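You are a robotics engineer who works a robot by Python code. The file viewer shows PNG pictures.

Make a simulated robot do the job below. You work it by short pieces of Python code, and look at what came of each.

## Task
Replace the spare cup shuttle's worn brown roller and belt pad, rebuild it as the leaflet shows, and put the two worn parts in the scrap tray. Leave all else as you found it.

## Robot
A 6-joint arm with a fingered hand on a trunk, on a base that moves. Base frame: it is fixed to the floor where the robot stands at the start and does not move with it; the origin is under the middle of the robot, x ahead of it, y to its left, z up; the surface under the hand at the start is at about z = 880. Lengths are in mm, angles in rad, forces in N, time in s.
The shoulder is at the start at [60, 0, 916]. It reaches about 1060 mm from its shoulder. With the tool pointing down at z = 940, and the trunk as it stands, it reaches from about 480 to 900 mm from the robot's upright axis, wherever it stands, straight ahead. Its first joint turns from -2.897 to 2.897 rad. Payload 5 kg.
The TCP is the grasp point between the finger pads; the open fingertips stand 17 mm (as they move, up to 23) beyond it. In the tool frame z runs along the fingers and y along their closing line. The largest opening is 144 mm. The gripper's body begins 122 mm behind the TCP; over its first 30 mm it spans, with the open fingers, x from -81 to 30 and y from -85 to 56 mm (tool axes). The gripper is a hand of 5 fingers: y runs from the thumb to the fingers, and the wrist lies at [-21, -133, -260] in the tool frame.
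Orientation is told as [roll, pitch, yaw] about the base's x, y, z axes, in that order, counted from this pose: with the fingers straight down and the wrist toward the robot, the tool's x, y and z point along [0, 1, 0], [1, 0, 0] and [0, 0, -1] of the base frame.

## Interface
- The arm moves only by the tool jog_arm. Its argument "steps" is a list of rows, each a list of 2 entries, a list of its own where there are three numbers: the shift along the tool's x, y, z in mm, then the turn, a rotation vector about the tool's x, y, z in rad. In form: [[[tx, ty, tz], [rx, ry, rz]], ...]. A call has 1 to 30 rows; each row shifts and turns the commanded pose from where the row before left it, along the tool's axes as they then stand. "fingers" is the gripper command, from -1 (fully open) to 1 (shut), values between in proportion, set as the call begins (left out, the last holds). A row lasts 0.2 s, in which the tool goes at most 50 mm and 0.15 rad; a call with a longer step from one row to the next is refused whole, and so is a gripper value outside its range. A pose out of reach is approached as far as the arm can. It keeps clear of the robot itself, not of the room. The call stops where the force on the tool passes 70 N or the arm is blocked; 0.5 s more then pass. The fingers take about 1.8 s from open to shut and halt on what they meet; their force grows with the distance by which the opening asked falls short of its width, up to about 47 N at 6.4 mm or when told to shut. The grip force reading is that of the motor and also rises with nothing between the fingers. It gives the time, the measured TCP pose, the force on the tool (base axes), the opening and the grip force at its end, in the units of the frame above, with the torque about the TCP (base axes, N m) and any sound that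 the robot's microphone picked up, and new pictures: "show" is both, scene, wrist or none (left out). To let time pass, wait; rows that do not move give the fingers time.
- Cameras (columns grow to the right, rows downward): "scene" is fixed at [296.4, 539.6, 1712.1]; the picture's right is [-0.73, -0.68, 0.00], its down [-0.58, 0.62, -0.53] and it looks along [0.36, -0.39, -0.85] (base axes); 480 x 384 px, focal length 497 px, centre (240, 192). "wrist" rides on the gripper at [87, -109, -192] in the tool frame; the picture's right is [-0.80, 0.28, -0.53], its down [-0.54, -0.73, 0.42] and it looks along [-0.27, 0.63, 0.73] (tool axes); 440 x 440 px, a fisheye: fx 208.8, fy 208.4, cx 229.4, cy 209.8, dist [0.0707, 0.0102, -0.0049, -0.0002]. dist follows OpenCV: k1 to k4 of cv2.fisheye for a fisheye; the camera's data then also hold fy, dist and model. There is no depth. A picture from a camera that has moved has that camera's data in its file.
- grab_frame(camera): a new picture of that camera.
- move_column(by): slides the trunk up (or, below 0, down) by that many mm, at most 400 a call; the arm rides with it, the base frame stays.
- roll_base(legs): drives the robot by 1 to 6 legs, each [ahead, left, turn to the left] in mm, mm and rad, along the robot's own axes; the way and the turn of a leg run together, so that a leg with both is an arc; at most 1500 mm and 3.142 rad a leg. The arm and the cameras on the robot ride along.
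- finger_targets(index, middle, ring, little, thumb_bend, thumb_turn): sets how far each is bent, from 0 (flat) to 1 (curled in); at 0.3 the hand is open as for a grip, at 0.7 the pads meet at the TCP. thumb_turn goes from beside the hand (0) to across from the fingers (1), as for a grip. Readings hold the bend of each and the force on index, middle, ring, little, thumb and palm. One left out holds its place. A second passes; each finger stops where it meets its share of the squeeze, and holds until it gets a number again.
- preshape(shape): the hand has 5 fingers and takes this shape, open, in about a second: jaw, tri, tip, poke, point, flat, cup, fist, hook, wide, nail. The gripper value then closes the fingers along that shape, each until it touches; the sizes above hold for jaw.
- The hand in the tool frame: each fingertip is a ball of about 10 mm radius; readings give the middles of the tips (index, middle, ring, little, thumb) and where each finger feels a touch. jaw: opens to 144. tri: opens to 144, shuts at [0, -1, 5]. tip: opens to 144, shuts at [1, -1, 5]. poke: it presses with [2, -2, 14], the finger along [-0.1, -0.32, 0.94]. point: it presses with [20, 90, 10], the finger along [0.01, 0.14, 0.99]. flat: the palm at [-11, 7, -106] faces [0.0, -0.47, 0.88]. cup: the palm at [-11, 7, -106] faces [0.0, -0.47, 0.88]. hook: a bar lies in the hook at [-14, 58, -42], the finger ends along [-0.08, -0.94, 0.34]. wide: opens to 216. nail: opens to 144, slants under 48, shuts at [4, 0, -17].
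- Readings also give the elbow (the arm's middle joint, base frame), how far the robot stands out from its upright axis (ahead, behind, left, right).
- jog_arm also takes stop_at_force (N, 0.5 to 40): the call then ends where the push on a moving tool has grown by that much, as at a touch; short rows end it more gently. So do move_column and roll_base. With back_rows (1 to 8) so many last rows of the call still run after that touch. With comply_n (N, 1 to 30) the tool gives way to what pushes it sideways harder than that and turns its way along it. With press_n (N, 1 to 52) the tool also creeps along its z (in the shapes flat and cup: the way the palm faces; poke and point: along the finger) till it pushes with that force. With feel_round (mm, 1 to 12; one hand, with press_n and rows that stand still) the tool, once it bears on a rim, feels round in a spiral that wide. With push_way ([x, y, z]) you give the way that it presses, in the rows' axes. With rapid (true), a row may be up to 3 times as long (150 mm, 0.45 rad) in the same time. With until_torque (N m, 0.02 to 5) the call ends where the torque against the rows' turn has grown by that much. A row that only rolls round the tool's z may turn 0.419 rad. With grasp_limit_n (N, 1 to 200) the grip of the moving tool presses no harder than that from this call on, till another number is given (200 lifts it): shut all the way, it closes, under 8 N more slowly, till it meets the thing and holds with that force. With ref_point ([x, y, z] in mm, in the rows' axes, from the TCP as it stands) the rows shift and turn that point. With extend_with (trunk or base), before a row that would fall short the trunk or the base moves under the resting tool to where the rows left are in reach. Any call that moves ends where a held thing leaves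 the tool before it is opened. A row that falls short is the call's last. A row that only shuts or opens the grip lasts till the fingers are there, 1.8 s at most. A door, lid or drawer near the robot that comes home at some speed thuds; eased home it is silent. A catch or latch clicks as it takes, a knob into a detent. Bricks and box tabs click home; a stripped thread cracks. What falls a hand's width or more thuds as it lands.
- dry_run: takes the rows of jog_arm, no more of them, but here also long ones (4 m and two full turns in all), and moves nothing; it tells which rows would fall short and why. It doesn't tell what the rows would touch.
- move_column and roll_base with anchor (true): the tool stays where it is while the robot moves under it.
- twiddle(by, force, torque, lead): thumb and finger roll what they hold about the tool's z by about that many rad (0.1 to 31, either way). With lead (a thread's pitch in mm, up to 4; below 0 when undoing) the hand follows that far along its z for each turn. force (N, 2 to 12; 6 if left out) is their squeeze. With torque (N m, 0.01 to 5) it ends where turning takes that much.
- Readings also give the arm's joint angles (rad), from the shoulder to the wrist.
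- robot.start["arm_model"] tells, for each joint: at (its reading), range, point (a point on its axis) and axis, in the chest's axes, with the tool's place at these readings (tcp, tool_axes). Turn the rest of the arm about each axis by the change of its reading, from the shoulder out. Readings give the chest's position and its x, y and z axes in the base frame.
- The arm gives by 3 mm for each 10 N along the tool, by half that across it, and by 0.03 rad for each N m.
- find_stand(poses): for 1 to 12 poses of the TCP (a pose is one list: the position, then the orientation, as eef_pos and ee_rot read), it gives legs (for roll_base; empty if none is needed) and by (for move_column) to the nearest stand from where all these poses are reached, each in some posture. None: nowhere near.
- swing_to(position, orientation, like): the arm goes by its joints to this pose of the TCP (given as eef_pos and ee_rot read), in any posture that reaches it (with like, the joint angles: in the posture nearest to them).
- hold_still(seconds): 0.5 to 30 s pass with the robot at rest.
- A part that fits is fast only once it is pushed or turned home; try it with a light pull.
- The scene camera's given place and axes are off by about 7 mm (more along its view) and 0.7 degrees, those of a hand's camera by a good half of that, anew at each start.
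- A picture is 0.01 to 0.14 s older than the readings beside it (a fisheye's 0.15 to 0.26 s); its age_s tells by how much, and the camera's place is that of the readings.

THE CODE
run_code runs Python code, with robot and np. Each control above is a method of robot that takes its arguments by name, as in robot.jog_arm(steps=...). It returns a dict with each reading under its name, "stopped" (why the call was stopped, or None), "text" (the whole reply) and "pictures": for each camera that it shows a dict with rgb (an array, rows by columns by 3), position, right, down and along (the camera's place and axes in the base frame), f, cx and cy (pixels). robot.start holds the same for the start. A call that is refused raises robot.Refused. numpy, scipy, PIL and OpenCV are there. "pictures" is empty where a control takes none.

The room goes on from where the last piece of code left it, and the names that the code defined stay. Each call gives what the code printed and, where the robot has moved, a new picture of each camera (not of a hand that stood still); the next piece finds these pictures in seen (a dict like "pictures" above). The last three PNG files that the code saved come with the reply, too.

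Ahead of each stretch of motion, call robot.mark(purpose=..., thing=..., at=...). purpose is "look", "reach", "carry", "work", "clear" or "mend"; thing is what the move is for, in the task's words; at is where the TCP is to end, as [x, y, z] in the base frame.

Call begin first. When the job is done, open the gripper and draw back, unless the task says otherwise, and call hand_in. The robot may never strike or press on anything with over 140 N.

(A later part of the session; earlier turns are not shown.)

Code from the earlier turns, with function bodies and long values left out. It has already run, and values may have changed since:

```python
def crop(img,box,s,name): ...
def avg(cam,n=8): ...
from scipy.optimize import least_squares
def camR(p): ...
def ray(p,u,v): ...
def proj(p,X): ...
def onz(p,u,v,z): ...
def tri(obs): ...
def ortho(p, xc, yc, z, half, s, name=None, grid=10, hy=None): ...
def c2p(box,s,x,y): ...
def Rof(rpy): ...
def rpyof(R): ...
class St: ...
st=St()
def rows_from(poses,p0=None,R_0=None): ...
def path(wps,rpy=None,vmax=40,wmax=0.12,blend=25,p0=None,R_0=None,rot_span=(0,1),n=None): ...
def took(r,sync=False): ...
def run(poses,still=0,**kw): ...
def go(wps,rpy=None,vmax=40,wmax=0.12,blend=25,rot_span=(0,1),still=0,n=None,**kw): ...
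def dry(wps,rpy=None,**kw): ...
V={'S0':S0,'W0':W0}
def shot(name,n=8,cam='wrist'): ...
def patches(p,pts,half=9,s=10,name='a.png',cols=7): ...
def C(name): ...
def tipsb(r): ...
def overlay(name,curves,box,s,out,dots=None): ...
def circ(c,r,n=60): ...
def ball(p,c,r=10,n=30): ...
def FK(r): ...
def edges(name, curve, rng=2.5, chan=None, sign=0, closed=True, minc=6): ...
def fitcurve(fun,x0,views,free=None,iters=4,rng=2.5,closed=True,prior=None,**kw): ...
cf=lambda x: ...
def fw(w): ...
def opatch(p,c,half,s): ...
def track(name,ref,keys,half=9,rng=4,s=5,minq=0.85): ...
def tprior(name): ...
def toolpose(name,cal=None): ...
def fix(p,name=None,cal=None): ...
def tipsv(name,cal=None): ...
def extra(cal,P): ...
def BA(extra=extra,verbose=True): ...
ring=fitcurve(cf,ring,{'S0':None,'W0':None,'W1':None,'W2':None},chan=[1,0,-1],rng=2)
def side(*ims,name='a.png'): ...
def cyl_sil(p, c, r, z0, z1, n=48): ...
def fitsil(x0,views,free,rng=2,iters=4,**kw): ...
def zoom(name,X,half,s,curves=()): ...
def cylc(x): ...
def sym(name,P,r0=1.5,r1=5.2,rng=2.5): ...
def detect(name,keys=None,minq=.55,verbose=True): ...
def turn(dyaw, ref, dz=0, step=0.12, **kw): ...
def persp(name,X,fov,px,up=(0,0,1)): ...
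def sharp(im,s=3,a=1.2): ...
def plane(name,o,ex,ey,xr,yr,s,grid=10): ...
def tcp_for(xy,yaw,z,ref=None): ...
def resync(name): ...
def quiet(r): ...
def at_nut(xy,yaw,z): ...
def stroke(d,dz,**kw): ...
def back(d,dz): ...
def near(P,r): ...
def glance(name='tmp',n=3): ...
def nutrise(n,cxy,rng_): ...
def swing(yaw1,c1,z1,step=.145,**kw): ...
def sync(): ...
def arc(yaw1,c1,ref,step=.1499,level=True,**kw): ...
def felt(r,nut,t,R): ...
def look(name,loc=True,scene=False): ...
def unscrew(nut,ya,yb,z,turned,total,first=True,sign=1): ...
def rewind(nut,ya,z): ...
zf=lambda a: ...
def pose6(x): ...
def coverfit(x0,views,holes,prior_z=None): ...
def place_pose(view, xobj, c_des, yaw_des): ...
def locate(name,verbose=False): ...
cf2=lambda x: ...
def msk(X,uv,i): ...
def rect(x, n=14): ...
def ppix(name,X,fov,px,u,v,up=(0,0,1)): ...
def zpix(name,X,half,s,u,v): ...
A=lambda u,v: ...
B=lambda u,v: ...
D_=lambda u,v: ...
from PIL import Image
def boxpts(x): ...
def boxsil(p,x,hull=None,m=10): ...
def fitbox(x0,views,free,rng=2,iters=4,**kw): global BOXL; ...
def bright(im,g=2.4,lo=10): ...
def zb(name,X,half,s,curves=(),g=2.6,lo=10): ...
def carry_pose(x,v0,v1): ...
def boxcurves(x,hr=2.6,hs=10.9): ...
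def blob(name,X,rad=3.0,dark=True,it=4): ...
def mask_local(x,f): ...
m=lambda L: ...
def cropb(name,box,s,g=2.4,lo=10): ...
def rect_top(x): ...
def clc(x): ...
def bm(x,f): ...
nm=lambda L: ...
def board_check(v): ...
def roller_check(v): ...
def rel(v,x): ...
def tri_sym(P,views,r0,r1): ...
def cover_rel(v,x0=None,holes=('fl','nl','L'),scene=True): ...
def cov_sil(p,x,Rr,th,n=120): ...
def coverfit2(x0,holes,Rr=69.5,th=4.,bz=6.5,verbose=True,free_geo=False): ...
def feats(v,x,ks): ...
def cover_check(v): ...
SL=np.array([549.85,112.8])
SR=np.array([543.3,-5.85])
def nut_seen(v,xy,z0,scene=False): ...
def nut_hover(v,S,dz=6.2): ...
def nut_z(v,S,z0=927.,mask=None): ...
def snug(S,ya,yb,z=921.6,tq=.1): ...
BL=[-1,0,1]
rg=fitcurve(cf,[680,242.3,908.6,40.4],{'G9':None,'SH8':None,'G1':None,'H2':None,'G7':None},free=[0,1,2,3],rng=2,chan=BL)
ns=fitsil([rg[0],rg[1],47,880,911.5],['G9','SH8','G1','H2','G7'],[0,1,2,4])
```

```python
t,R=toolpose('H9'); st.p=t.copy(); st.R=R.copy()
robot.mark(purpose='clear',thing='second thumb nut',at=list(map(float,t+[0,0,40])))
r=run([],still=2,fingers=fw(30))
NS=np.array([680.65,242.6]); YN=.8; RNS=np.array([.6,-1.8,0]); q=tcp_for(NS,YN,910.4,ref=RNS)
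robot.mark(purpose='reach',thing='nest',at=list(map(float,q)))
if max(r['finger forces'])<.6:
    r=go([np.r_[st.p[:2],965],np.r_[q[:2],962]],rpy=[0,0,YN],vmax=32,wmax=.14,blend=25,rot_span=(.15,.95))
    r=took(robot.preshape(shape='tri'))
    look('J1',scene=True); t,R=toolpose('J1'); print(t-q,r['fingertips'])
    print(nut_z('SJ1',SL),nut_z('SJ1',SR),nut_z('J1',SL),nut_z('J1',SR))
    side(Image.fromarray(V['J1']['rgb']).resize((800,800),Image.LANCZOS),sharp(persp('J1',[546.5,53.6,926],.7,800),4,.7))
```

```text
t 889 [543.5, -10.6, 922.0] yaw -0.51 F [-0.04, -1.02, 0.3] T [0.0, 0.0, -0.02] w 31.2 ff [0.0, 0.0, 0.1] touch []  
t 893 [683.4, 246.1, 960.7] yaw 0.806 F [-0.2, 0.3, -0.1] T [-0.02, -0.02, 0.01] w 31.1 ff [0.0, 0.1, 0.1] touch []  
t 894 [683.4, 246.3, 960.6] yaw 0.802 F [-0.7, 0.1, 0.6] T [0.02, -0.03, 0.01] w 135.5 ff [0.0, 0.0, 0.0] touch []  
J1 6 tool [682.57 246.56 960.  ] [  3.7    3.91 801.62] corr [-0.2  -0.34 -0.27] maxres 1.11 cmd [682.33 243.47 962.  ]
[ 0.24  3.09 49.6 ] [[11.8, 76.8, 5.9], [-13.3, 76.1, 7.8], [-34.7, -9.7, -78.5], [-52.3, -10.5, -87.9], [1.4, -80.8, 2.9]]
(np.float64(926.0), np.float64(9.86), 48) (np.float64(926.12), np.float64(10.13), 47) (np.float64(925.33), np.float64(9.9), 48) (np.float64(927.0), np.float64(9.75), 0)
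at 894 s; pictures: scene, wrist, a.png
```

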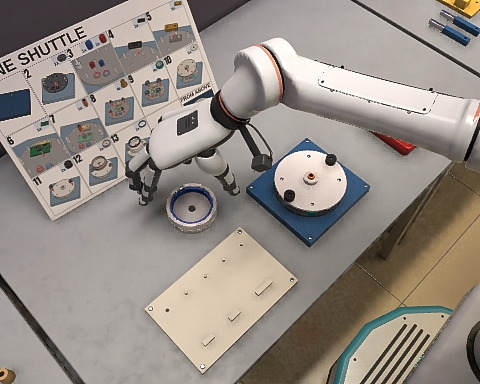

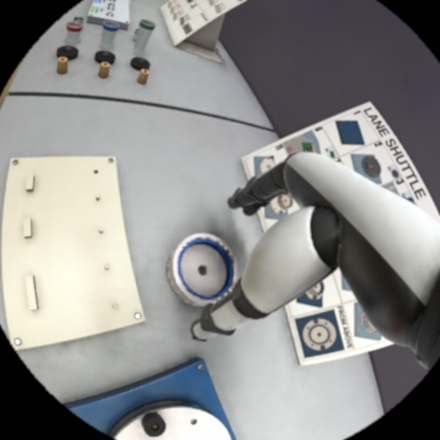

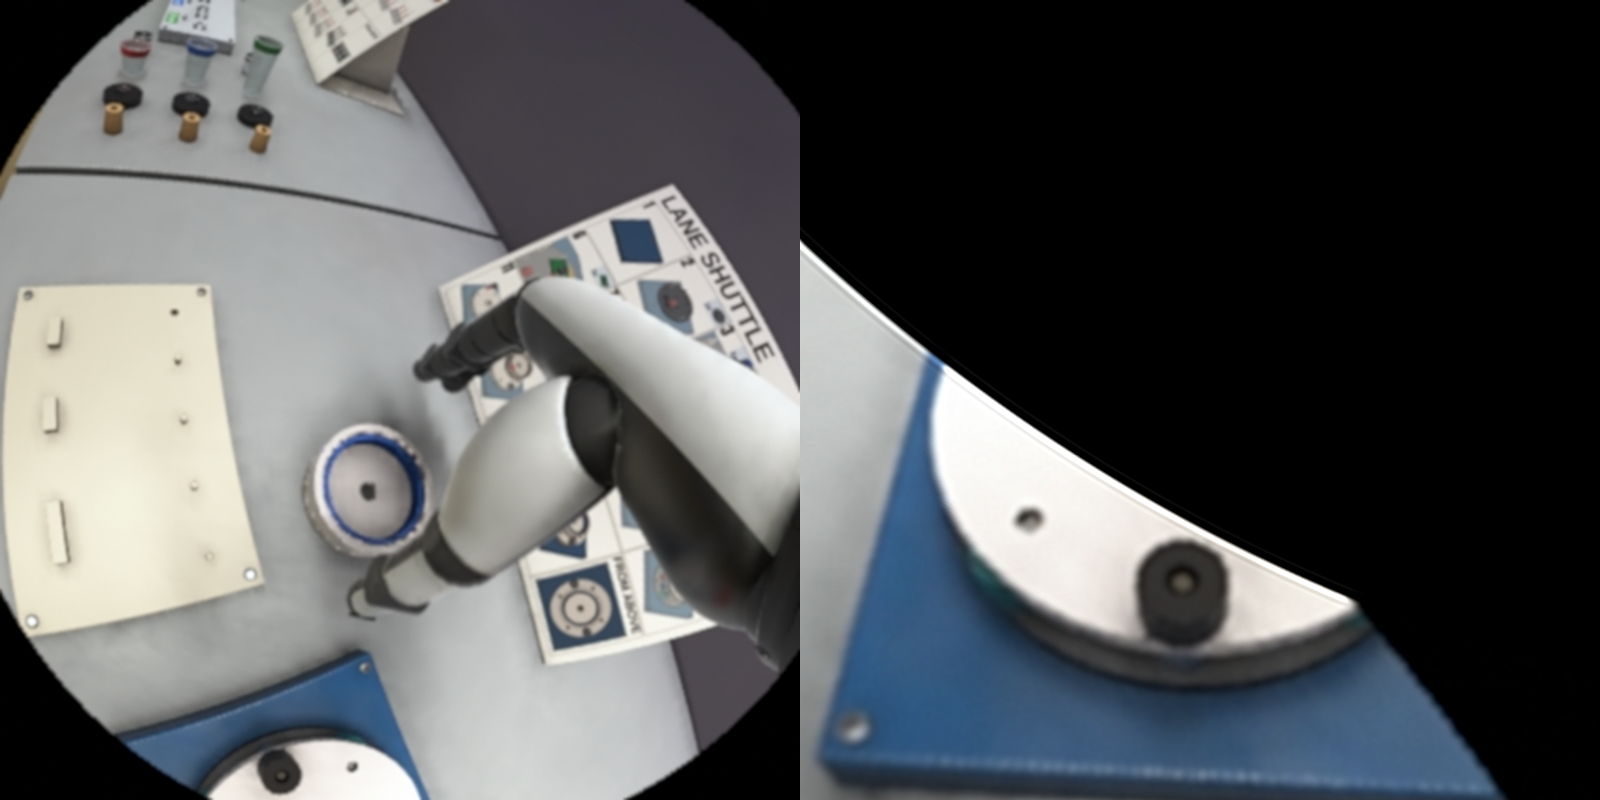

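```python
st.p=t.copy(); st.R=R.copy()
r=go([q+[0,0,25],q+[0,0,.3]],rpy=[0,0,YN],vmax=16,still=1,fingers=fw(110))
t,R=sync(); e=np.r_[NS,910.4]-(t+R@RNS); print('err',e)
if np.linalg.norm(e[:2])>1.5 or abs(e[2])>1.5:
    r=go([st.p+.75*e],n=1,still=1); t,R=sync(); print('err',np.r_[NS,910.4]-(t+R@RNS))
r=run([],still=5,fingers=1,grasp_limit_n=28)
def ringfit(v,x0,free=(0,1,2)):
    return fitcurve(cf,x0,{v:None,'S'+v:None},free=list(free),rng=2,chan=BL)
look('J2',scene=True); t,R=toolpose('J2'); g2=ringfit('J2',rg,(0,1)); print('nest in tool',R.T@(g2[:3]-t),r['fingertips'],r['touch'])
side(zoom('J2',g2[:3],80,5,[cf(g2)]),zoom('SJ2',g2[:3],45,8.8,[cf(g2)]))
```

```text
t 898 [683.3, 242.3, 911.8] yaw 0.804 F [0.1, 0.5, -0.2] T [-0.03, -0.01, -0.05] w 108.8 ff [0.0, 0.0, 0.1] touch []  
err [-0.97  1.1  -1.47]
t 900 [683.6, 242.4, 911.5] yaw 0.804 F [0.11, -0.01, 0.3] T [0.0, 0.04, 0.03] w 84.2 ff [14.5, 12.9, 27.6] touch [[12.1, 43.9, 5.8], [-10.1, 43.7, 5.0], [-0.2, -48.1, 3.6]]  
J2 4 tool [683.5  242.49 911.53] [ -3.55  -1.67 803.88] corr [-0.34 -0.65 -0.11] maxres 0.94 cmd [683.3  242.38 911.88]
fit [680.72 242.07 908.78  40.36] n [90, 120] mad 0.20
nest in tool [ 1.72 -2.23  2.74] [[12.8, 51.3, 5.8], [-12.4, 50.8, 5.0], [-36.0, -10.1, -88.8], [-51.4, -9.3, -96.5], [-0.7, -55.2, 4.1]] [[12.1, 43.9, 5.8], [-10.1, 43.7, 5.0], None, None, [-0.2, -48.1, 3.6]]
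at 900 s; pictures: scene, wrist, a.png
```

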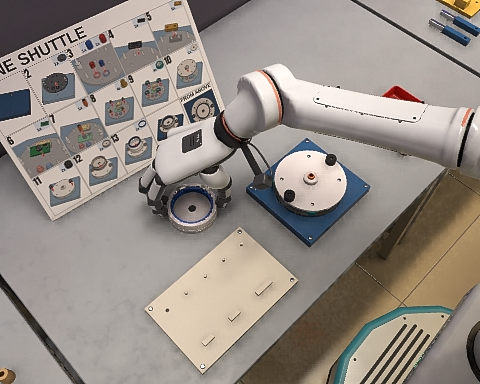

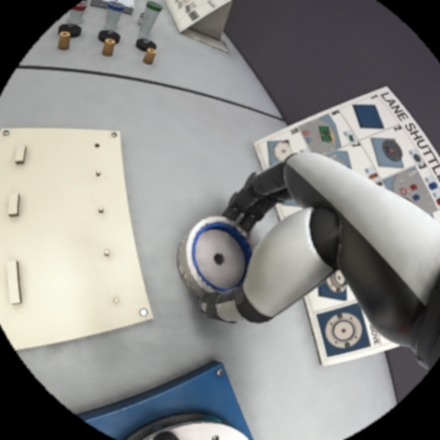

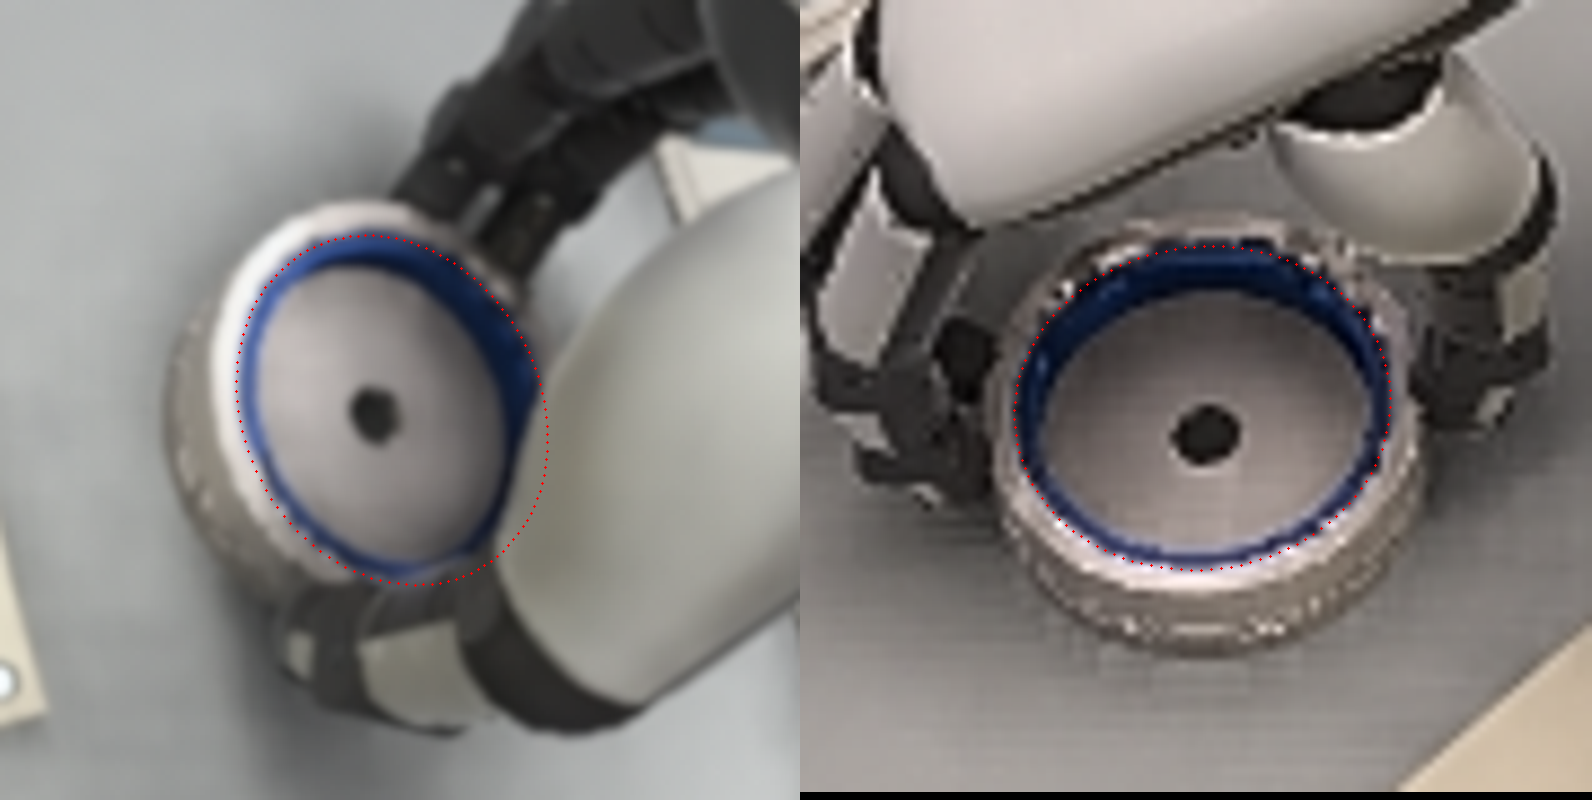

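```python
st.p=t.copy(); st.R=R.copy()
RNS=R.T@(g2[:3]-t); CB=np.array([546.55,53.55]); YF=-.8
qh=np.r_[CB,954.3+21]-Rof([0,0,YF])@RNS
robot.mark(purpose='carry',thing='nest',at=list(map(float,qh-[0,0,21])))
r=go([np.r_[st.p[:2],992],np.r_[qh[:2],992],qh],rpy=[0,0,YF],vmax=30,wmax=.145,blend=25,rot_span=(.1,.92),still=2)
def nest_check(v):
    look(v,scene=True); t,R=toolpose(v); c=t+R@RNS; print('carried',c,'off',c[:2]-CB,st.r['touch'],st.r['finger forces'])
    a=fitcurve(cf,np.r_[c,40.36],{v:None},free=[0,1],rng=1.5,chan=BL); print('wrist off',a[:2]-CB)
    s=sym(v,c+[0,0,-14],3,9); print('hole off',c[:2]+s[2]-CB,s[1])
    cv=[cf(np.r_[CB,c[2],40.36]),circ(np.r_[CB,c[2]-14],6.5,20),circ(np.r_[CB,941],6,20)]
    side(zoom(v,c,80,5,cv),zoom('S'+v,c,45,8.8,cv)); return t,R,c
t,R,c=nest_check('J3')
```

```text
t 904 [544.6, 49.9, 978.8] yaw -0.806 F [-0.28, -0.2, -1.33] T [0.02, 0.01, 0.0] w 83.3 ff [15.6, 12.1, 27.1] touch [[12.1, 44.8, 6.3], [-11.4, 42.3, 4.8], [1.6, -48.6, 4.8]]  
J3 4 tool [544.21  49.54 978.23] [  -1.54   -1.12 -805.6 ] corr [-0.02 -0.31 -0.32] maxres 0.24 cmd [546.87  50.75 978.04]
carried [543.91  52.33 975.48] off [-2.64 -1.22] [[12.1, 44.8, 6.3], [-11.4, 42.3, 4.8], None, None, [1.6, -48.6, 4.8]] [15.6, 12.1, 0.0, 0.0, 27.1, 0.0]
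fit [543.98  51.97 975.48  40.36] n [81] mad 0.69
wrist off [-2.57 -1.58]
hole off [0.01 0.81] 0.7163741588592529
at 904 s; pictures: scene, wrist, a.png
```

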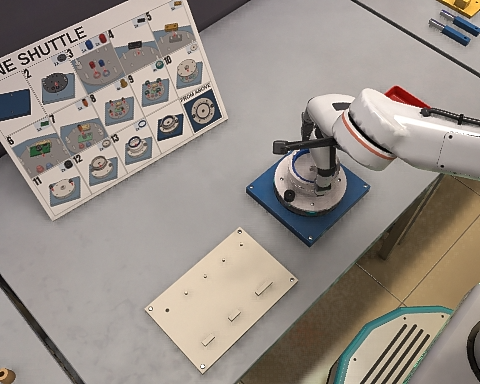

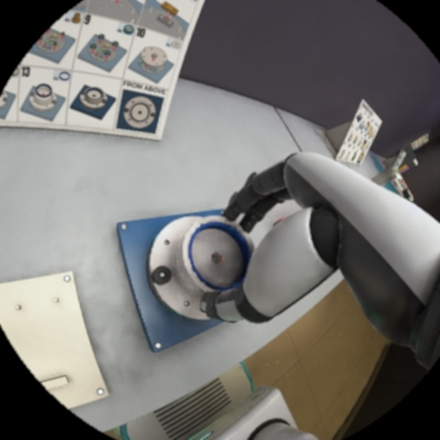

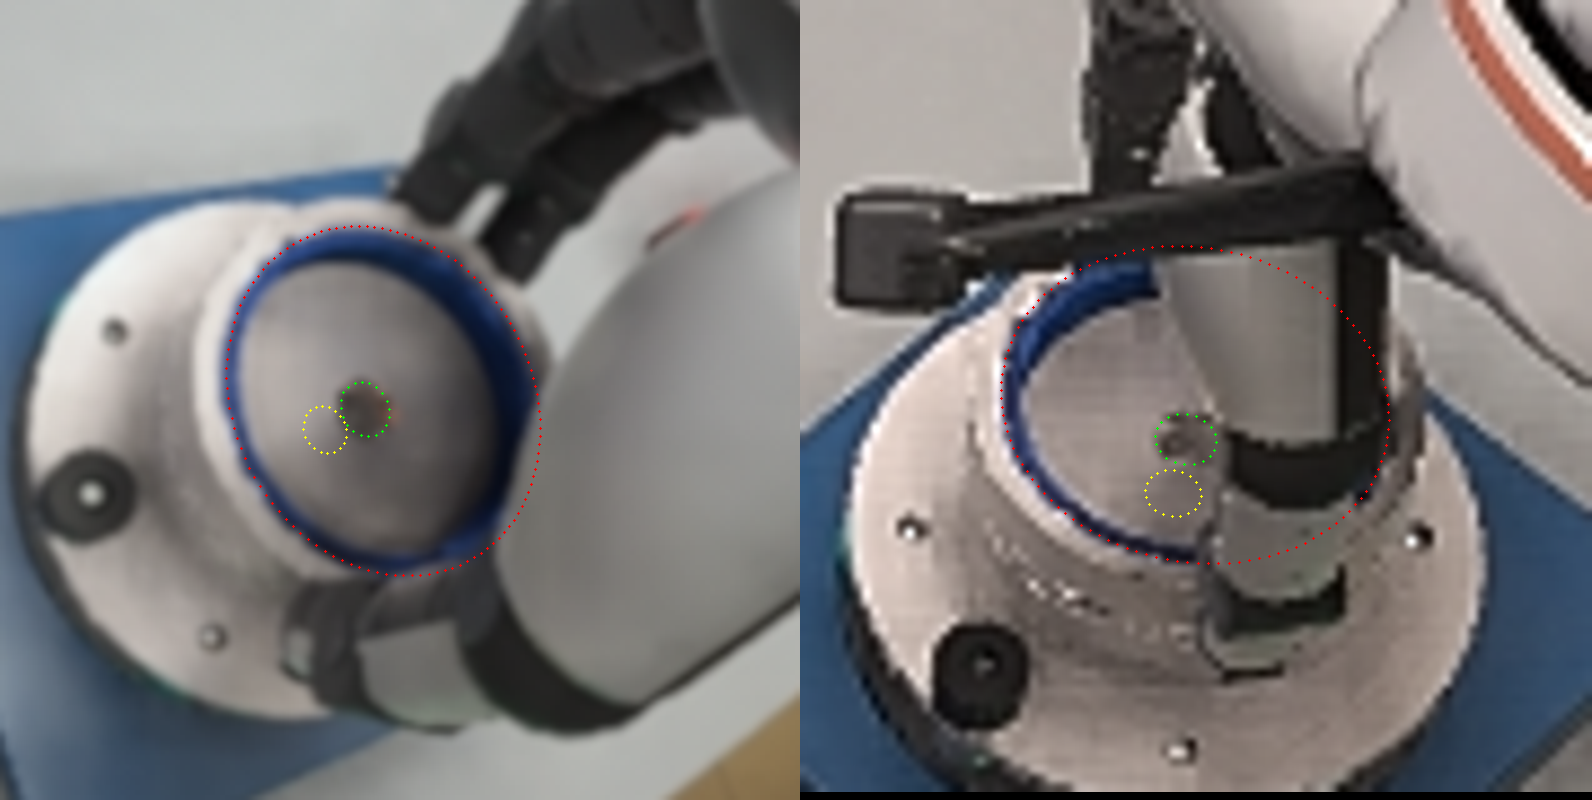

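```python
def ncurves(x,G_):
    c,R=pose6(x); return c+circ([0,0,0],G_[0],90)@R.T, c+circ([0,0,-G_[2]],G_[1],90)@R.T, c+R@[0,0,-G_[3]]
def nestfit(x0,views,G0,freeG=False,fixz=False,verbose=True):
    x=np.array(x0,float); G_=np.array(G0,float)
    for it in range(5):
        E=[]; c,R=pose6(x)
        for v in views:
            p=C(v); o,f,h=ncurves(x,G_); cam=R.T@(p['position']-c); d=circ([0,0,0],1,90); far=(d[:,:2]@cam[:2])/np.linalg.norm(cam[:2])
            rg_=2.5 if it<2 else 1.3
            i,uv,n=edges(v,o,rg_,chan=BL,minc=8); k=far[i]>-.3; E.append((p,0,i[k],uv[k],n[k]))
            i,uv,n=edges(v,o,rg_,chan=BL,minc=8); k=far[i]<=-.3; E.append((p,0,i[k],uv[k],n[k]))
            i,uv,n=edges(v,f,rg_,chan=[1,1,0],minc=20); k=far[i]<-.45; E.append((p,1,i[k],uv[k],n[k]))
            uv,q,d=sym(v,h,3,9,rng=3.5 if it<2 else 1.5)
            if uv is not None and q>.6: E.append((p,2,None,np.array(uv),None))
        def res(y):
            z=np.r_[y[:5],0]; g=y[5:] if freeG else G_
            if freeG: z[3:5]=0
            if fixz: z[2]=x0[2]
            cv=ncurves(z,g)
            return np.concatenate([((proj(p,cv[k][i])-uv)*n).sum(1) if k<2 else 3*(proj(p,cv[2])-uv) for p,k,i,uv,n in E])
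        y0=np.r_[x[:5],G_] if freeG else x[:5]
        s=least_squares(res,y0,loss='cauchy',f_scale=.35,x_scale=[1,1,1,.02,.02,1,1,1,1][:len(y0)]); x[:5]=s.x[:5]
        if fixz: x[2]=x0[2]
        if freeG: G_=s.x[5:]; x[3:5]=0
    if verbose: print('nest',x[:3].round(2),(x[3:5]*1000).round(0),G_.round(2),[len(e[2]) if e[1]<2 else 'h' for e in E],'mad',np.median(np.abs(s.fun)).round(2))
    return x,G_
_,GN=nestfit(np.r_[rg[:3],0,0,0],['G9','SH8','G1','H2','G7','J1'],[40.36,36,14,14],freeG=True)
x2,_=nestfit(np.r_[g2[:3],0,0,0],['J2'],GN,fixz=True)
x3,_=nestfit(np.r_[c,.05,-.05,0],['J3'],GN,fixz=True)
x3b,_=nestfit(x3,['J3','SJ3'],GN)
def nest_curves(x):
    c,R=pose6(x); return list(ncurves(x,GN))+[c+circ([0,0,-28.8],46.9,70)@R.T,c+circ([0,0,2.9],46.9,70)@R.T]
side(zoom('J2',x2[:3],66,4.5,nest_curves(x2)),zoom('J3',x3[:3],66,4.5,nest_curves(x3)),zoom('SJ3',x3[:3],38,7.8,nest_curves(x3)))
```

```text
nest [680.7  242.75 908.73] [0. 0.] [40.33 36.7  12.43 13.96] [53, 37, 31, 'h', 54, 36, 32, 'h', 54, 36, 32, 'h', 50, 37, 31, 'h', 54, 36, 32, 'h', 54, 36, 32, 'h'] mad 0.2
nest [681.33 242.48 908.78] [ 3. 14.] [40.33 36.7  12.43 13.96] [44, 23, 26, 'h'] mad 0.11
nest [546.74  54.35 975.48] [-5. 20.] [40.33 36.7  12.43 13.96] [54, 27, 24, 'h'] mad 0.12
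nest [547.39  52.19 971.85] [-27.  17.] [40.33 36.7  12.43 13.96] [54, 29, 24, 'h', 31, 13, 15, 'h'] mad 0.11
at 904 s; pictures: a.png
```

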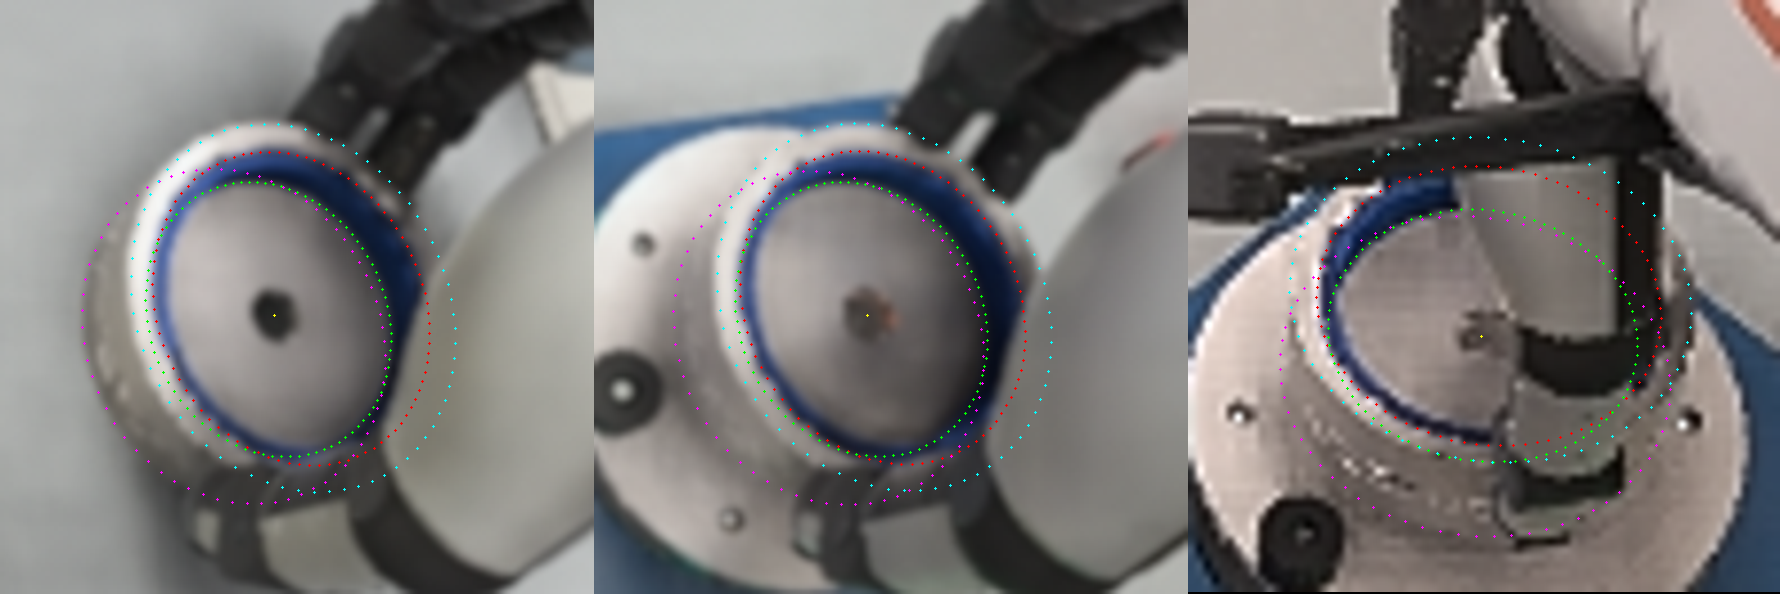

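```python
print(st.r['fingertips'],V['J2']['r']['fingertips'])
st.p=t.copy(); st.R=R.copy()
r=run([(t+[-.3,-.2,-z],R) for z in (2,4.5,6.5)],still=2,stop_at_force=3)
XN=(x3.copy(),'J3')
def nest_check(v):
    look(v,scene=True); t,R=toolpose(v); x=carry_pose(XN[0],XN[1],v); x[5]=0; print('carried',x[:3],st.r['touch'],st.r['finger forces'],st.r['fingertips'][:2],st.r['fingertips'][4])
    a,_=nestfit(x,[v],GN,fixz=True); b,_=nestfit(a,[v,'S'+v],GN)
    y=np.r_[CB,x[2],0,0,0]; cv=nest_curves(y)+[circ(np.r_[CB,941],6,20)]
    side(zoom(v,y[:3],66,6,cv),zoom('S'+v,y[:3],38,10.4,cv)); return t,R,a,b
t,R,a,b=nest_check('J4')
```

```text
[[12.7, 52.0, 6.0], [-13.1, 49.8, 6.1], [-35.9, -6.0, -93.0], [-51.8, -6.4, -99.9], [0.0, -55.9, 4.1]] [[12.8, 51.3, 5.8], [-12.4, 50.8, 5.0], [-36.0, -10.1, -88.8], [-51.4, -9.3, -96.5], [-0.7, -55.2, 4.1]]
t 905 [545.0, 50.7, 971.9] yaw -0.806 F [-0.43, -0.32, -1.17] T [0.0, 0.0, 0.0] w 83.3 ff [15.6, 12.0, 27.1] touch [[12.3, 44.8, 6.4], [-11.1, 42.6, 5.4], [-0.4, -47.9, 4.7]]  
J4 4 tool [544.58  50.23 971.68] [  -2.28   -0.36 -806.42] corr [ 0.19 -0.71 -0.53] maxres 0.44 cmd [543.91  49.34 971.73]
carried [547.11  55.03 968.93] [[12.3, 44.8, 6.4], [-11.1, 42.6, 5.4], None, None, [-0.4, -47.9, 4.7]] [15.6, 12.0, 0.0, 0.0, 27.1, 0.0] [[12.7, 52.0, 6.0], [-13.1, 49.8, 6.1]] [0.0, -55.9, 4.1]
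nest [547.    54.92 968.93] [-7. 22.] [40.33 36.7  12.43 13.96] [53, 26, 23, 'h'] mad 0.11
nest [547.63  53.03 965.71] [-24.  15.] [40.33 36.7  12.43 13.96] [53, 28, 23, 'h', 35, 12, 15] mad 0.11
at 905 s; pictures: scene, wrist, a.png
```

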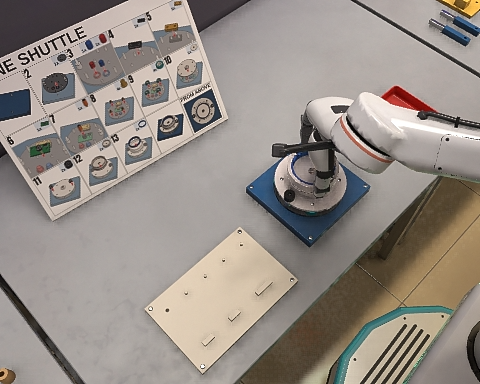

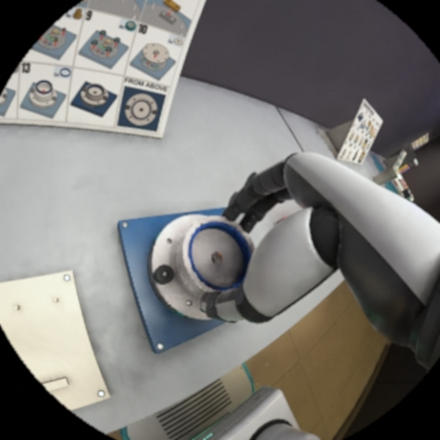

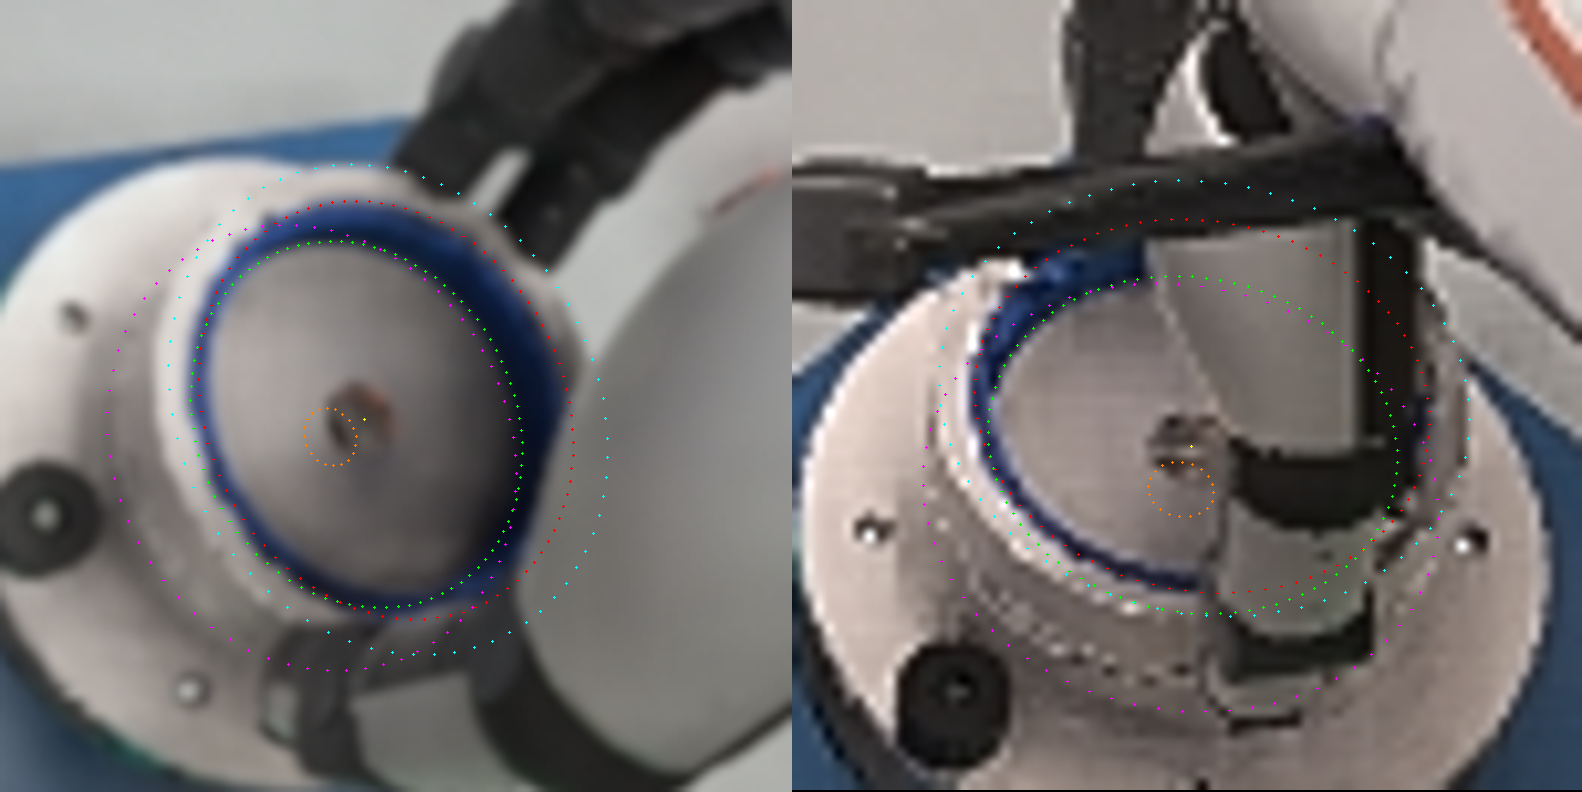

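```python
st.p=t.copy(); st.R=R.copy()
r=run([(t+[-.8,-1.0,-z],R) for z in (1,2.5,4,5.5,7,8.5,10,11.5,13)],still=2,stop_at_force=4)
t,R,a,b=nest_check('J5')
```

```text
t 907 [544.4, 47.9, 964.2] yaw -0.804 F [0.8, 0.9, -0.7] T [0.02, -0.01, 0.01] w 83.3 ff [16.0, 11.9, 27.2] touch [[12.0, 45.8, 6.3], [-11.1, 42.6, 5.6], [0.8, -49.0, 4.1]]  stopped in row 8: the force on the tool changed by as much as was asked; the commanded pose now lies on the row's line, as far along as the tool got
J5 4 tool [544.28  49.46 964.3 ] [  -0.89   -1.73 -805.  ] corr [-0.27  1.27 -0.61] maxres 0.32 cmd [544.4  47.9 964.2]
carried [546.81  54.27 961.56] [[12.0, 45.8, 6.3], [-11.1, 42.6, 5.6], None, None, [0.8, -49.0, 4.1]] [16.0, 11.9, 0.1, 0.1, 27.2, 0.0] [[12.7, 52.0, 6.0], [-13.1, 49.8, 6.1]] [0.0, -55.9, 4.1]
nest [546.94  54.19 961.56] [5. 8.] [40.33 36.7  12.43 13.96] [53, 28, 24, 'h'] mad 0.2
nest [547.5   52.45 958.64] [-12.   5.] [40.33 36.7  12.43 13.96] [52, 29, 24, 'h', 31, 8, 17] mad 0.11
at 907 s; pictures: scene, wrist, a.png
```

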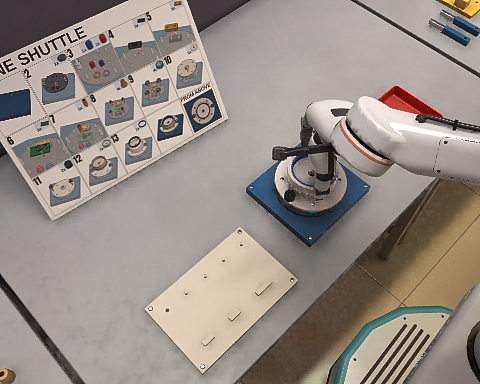

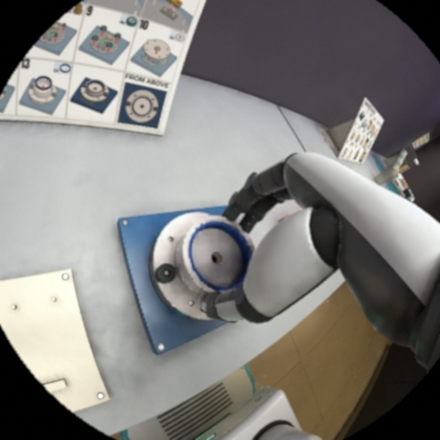

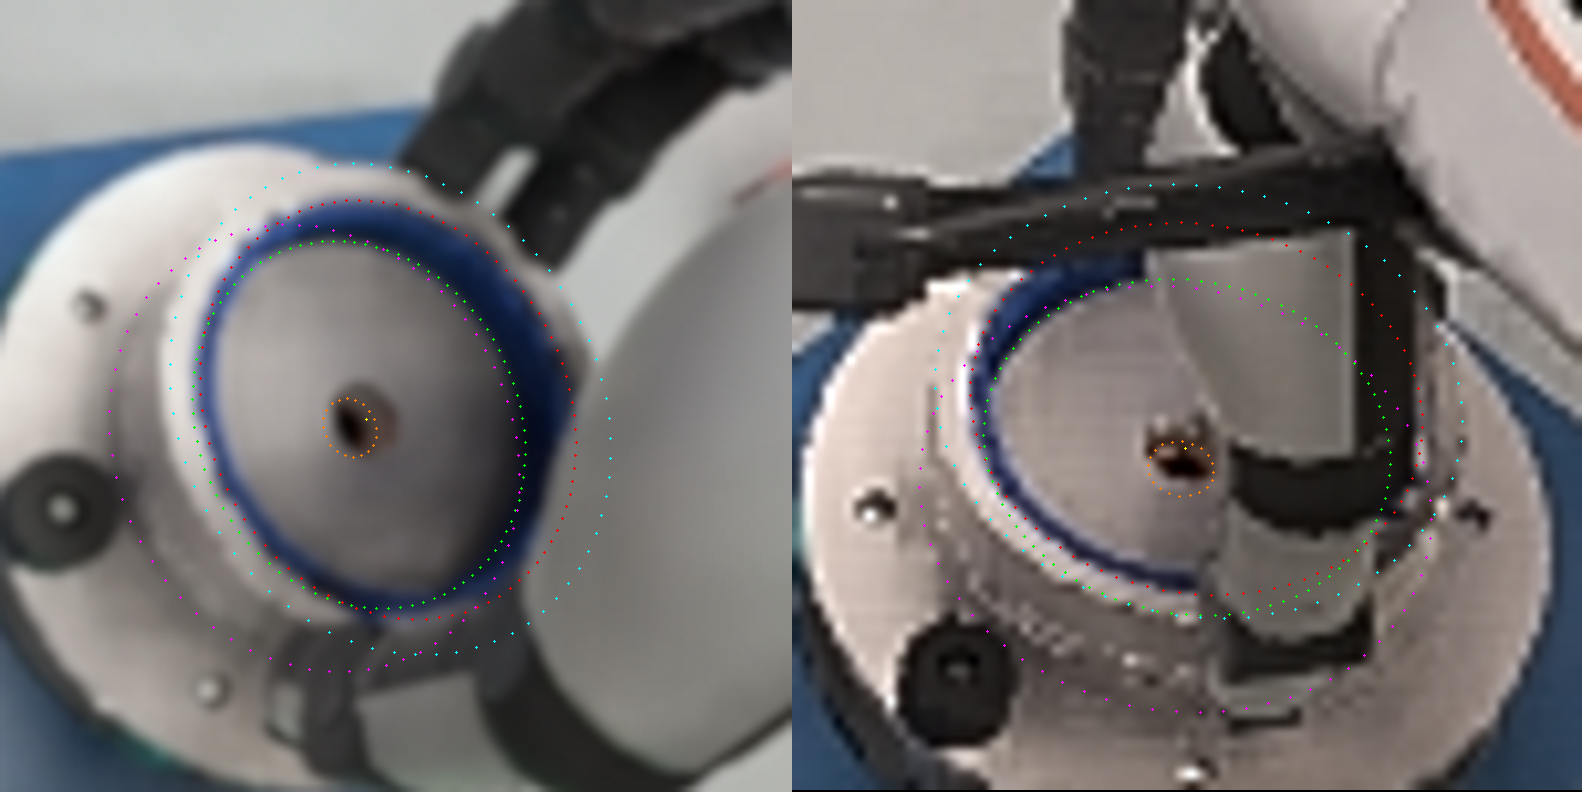

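```python
st.p=t.copy(); st.R=R.copy()
robot.mark(purpose='work',thing='nest',at=list(map(float,t-[0,0,7.3])))
r=run([(t+[.15,.15,-z],R) for z in np.arange(1,12.1,1.)],still=2,stop_at_force=18)
print(r.get('mean force'),r.get('heard'))
t,R,a,b=nest_check('J6')
```

```text
t 910 [544.5, 49.5, 959.9] yaw -0.806 F [-0.4, -0.5, 10.31] T [-0.01, -0.11, -0.04] w 83.0 ff [16.3, 13.1, 27.7] touch [[12.5, 45.4, 4.8], [-10.4, 43.4, 4.8], [-0.3, -47.3, 4.2]] snap 
[-0.4, -0.5, 10.31] snap
J6 4 tool [543.95  49.4  957.97] [   4.4    -6.15 -805.94] corr [-0.57 -0.11 -0.96] maxres 0.51 cmd [544.43  49.61 952.3 ]
carried [546.5   54.21 955.25] [[12.5, 45.4, 4.8], [-10.4, 43.4, 4.8], None, None, [-0.3, -47.3, 4.2]] [16.3, 13.1, 0.0, 0.0, 27.7, 0.0] [[12.7, 52.0, 6.0], [-13.1, 49.8, 6.1]] [-0.6, -55.4, 4.5]
nest [546.61  53.64 955.25] [ 11. -11.] [40.33 36.7  12.43 13.96] [53, 28, 23, 'h'] mad 0.12
nest [547.02  52.39 953.  ] [ -4. -15.] [40.33 36.7  12.43 13.96] [53, 29, 24, 'h', 30, 3, 20, 'h'] mad 0.11
at 910 s; pictures: scene, wrist, a.png
```

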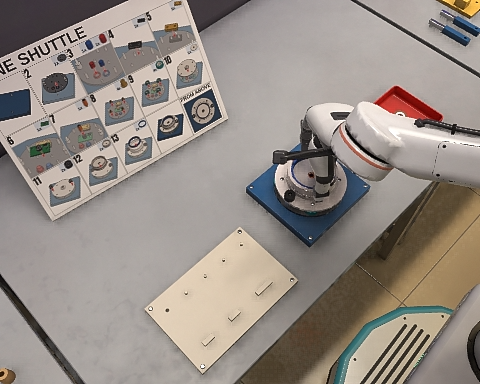

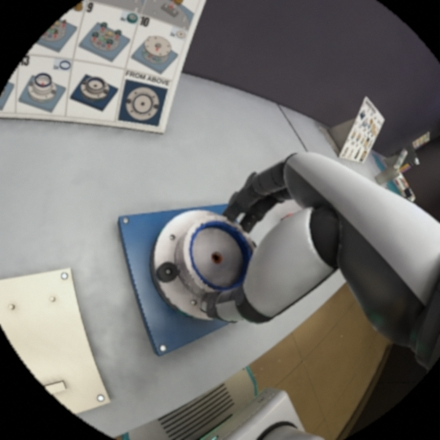

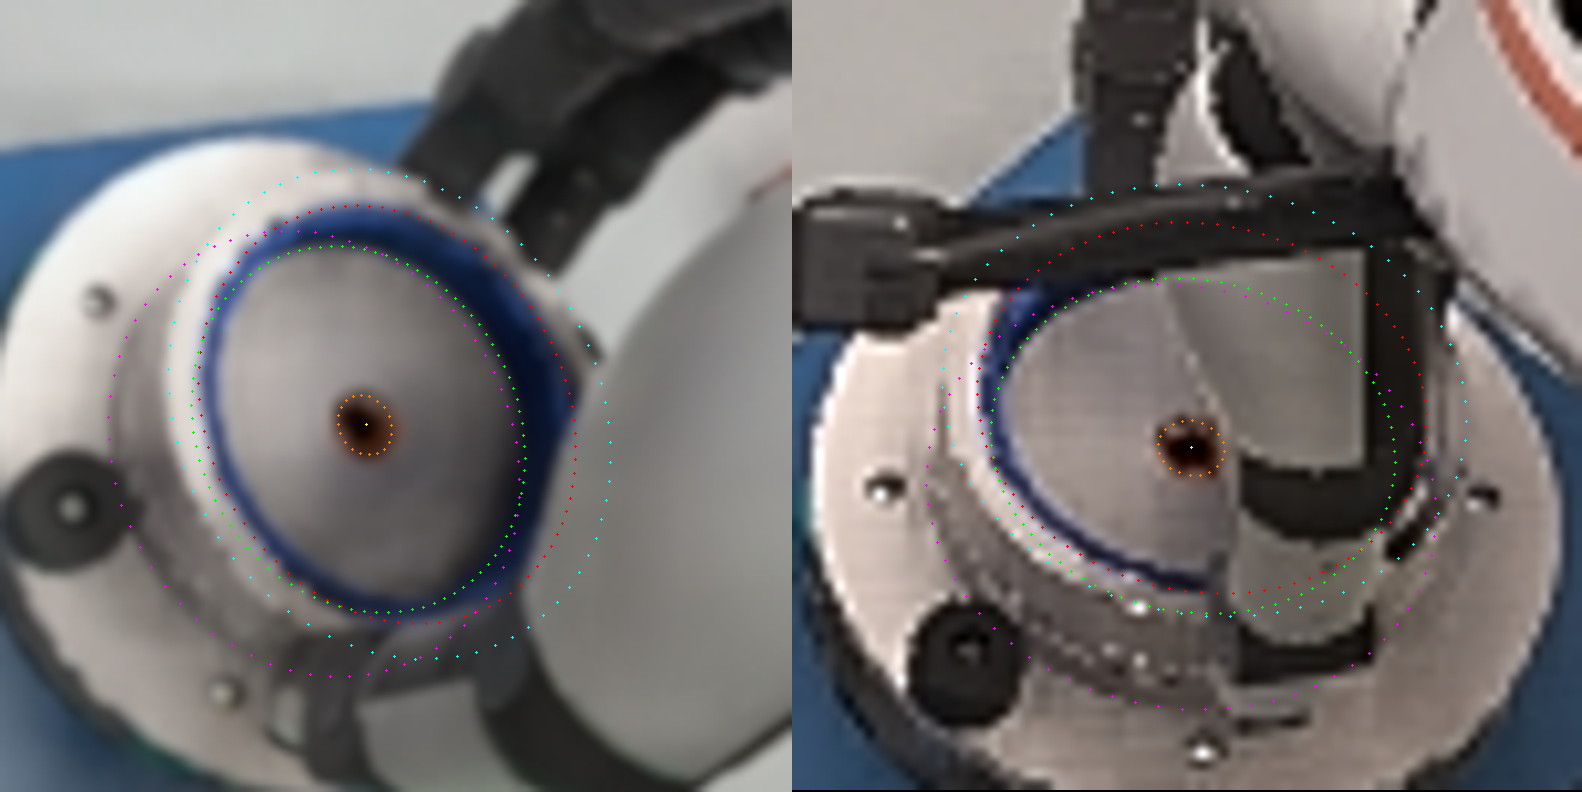

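```python
st.p=t.copy(); st.R=R.copy()
r=run([(t+[0,0,-z],R) for z in np.arange(1,8.1,1.)],still=2,stop_at_force=14)
print(r.get('mean force'),r.get('heard'))
t,R,a,b=nest_check('J7')
for v in ['Wf','Wg']:
    nestfit(np.r_[546.6,53.5,954.3,0,0,0],[v]+(['S'+v] if 'S'+v in V else []),GN)
nestfit(np.r_[546.6,53.5,954.3,0,0,0],['W1','S1','S0','W2'],GN)
```

```text
t 912 [545.3, 48.9, 956.4] yaw -0.807 F [-1.24, -0.04, 21.81] T [0.06, -0.02, -0.06] w 82.6 ff [15.4, 12.5, 28.5] touch [[11.5, 44.5, 4.9], [-10.9, 42.1, 4.8], [0.2, -47.5, 4.4]]  
[-1.24, -0.04, 21.81] None
J7 4 tool [544.37  49.13 956.26] [   9.18   -7.25 -806.99] corr [-0.28  0.07 -0.71] maxres 0.54 cmd [543.95  49.4  949.97]
carried [546.94  53.94 953.56] [[11.5, 44.5, 4.9], [-10.9, 42.1, 4.8], None, None, [0.2, -47.5, 4.4]] [15.4, 12.5, 0.0, 0.1, 28.5, 0.0] [[11.8, 51.1, 5.5], [-12.8, 48.9, 5.5]] [-1.0, -56.0, 3.9]
nest [546.55  53.15 953.56] [  7. -18.] [40.33 36.7  12.43 13.96] [54, 25, 30, 'h'] mad 0.19
nest [546.93  52.21 952.02] [ -2. -21.] [40.33 36.7  12.43 13.96] [54, 27, 31, 'h', 30, 3, 20, 'h'] mad 0.19
nest [548.3   54.82 957.98] [11. 18.] [40.33 36.7  12.43 13.96] [37, 17, 28, 'h'] mad 0.2
nest [547.82  53.91 954.52] [-18.  18.] [40.33 36.7  12.43 13.96] [40, 22, 31, 'h', 30, 18, 9] mad 0.12
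nest [546.25  53.83 955.37] [0. 2.] [40.33 36.7  12.43 13.96] [40, 28, 31, 'h', 54, 36, 32, 'h', 50, 36, 32, 'h', 39, 22, 27, 'h'] mad 0.1
at 913 s; pictures: scene, wrist, a.png
```

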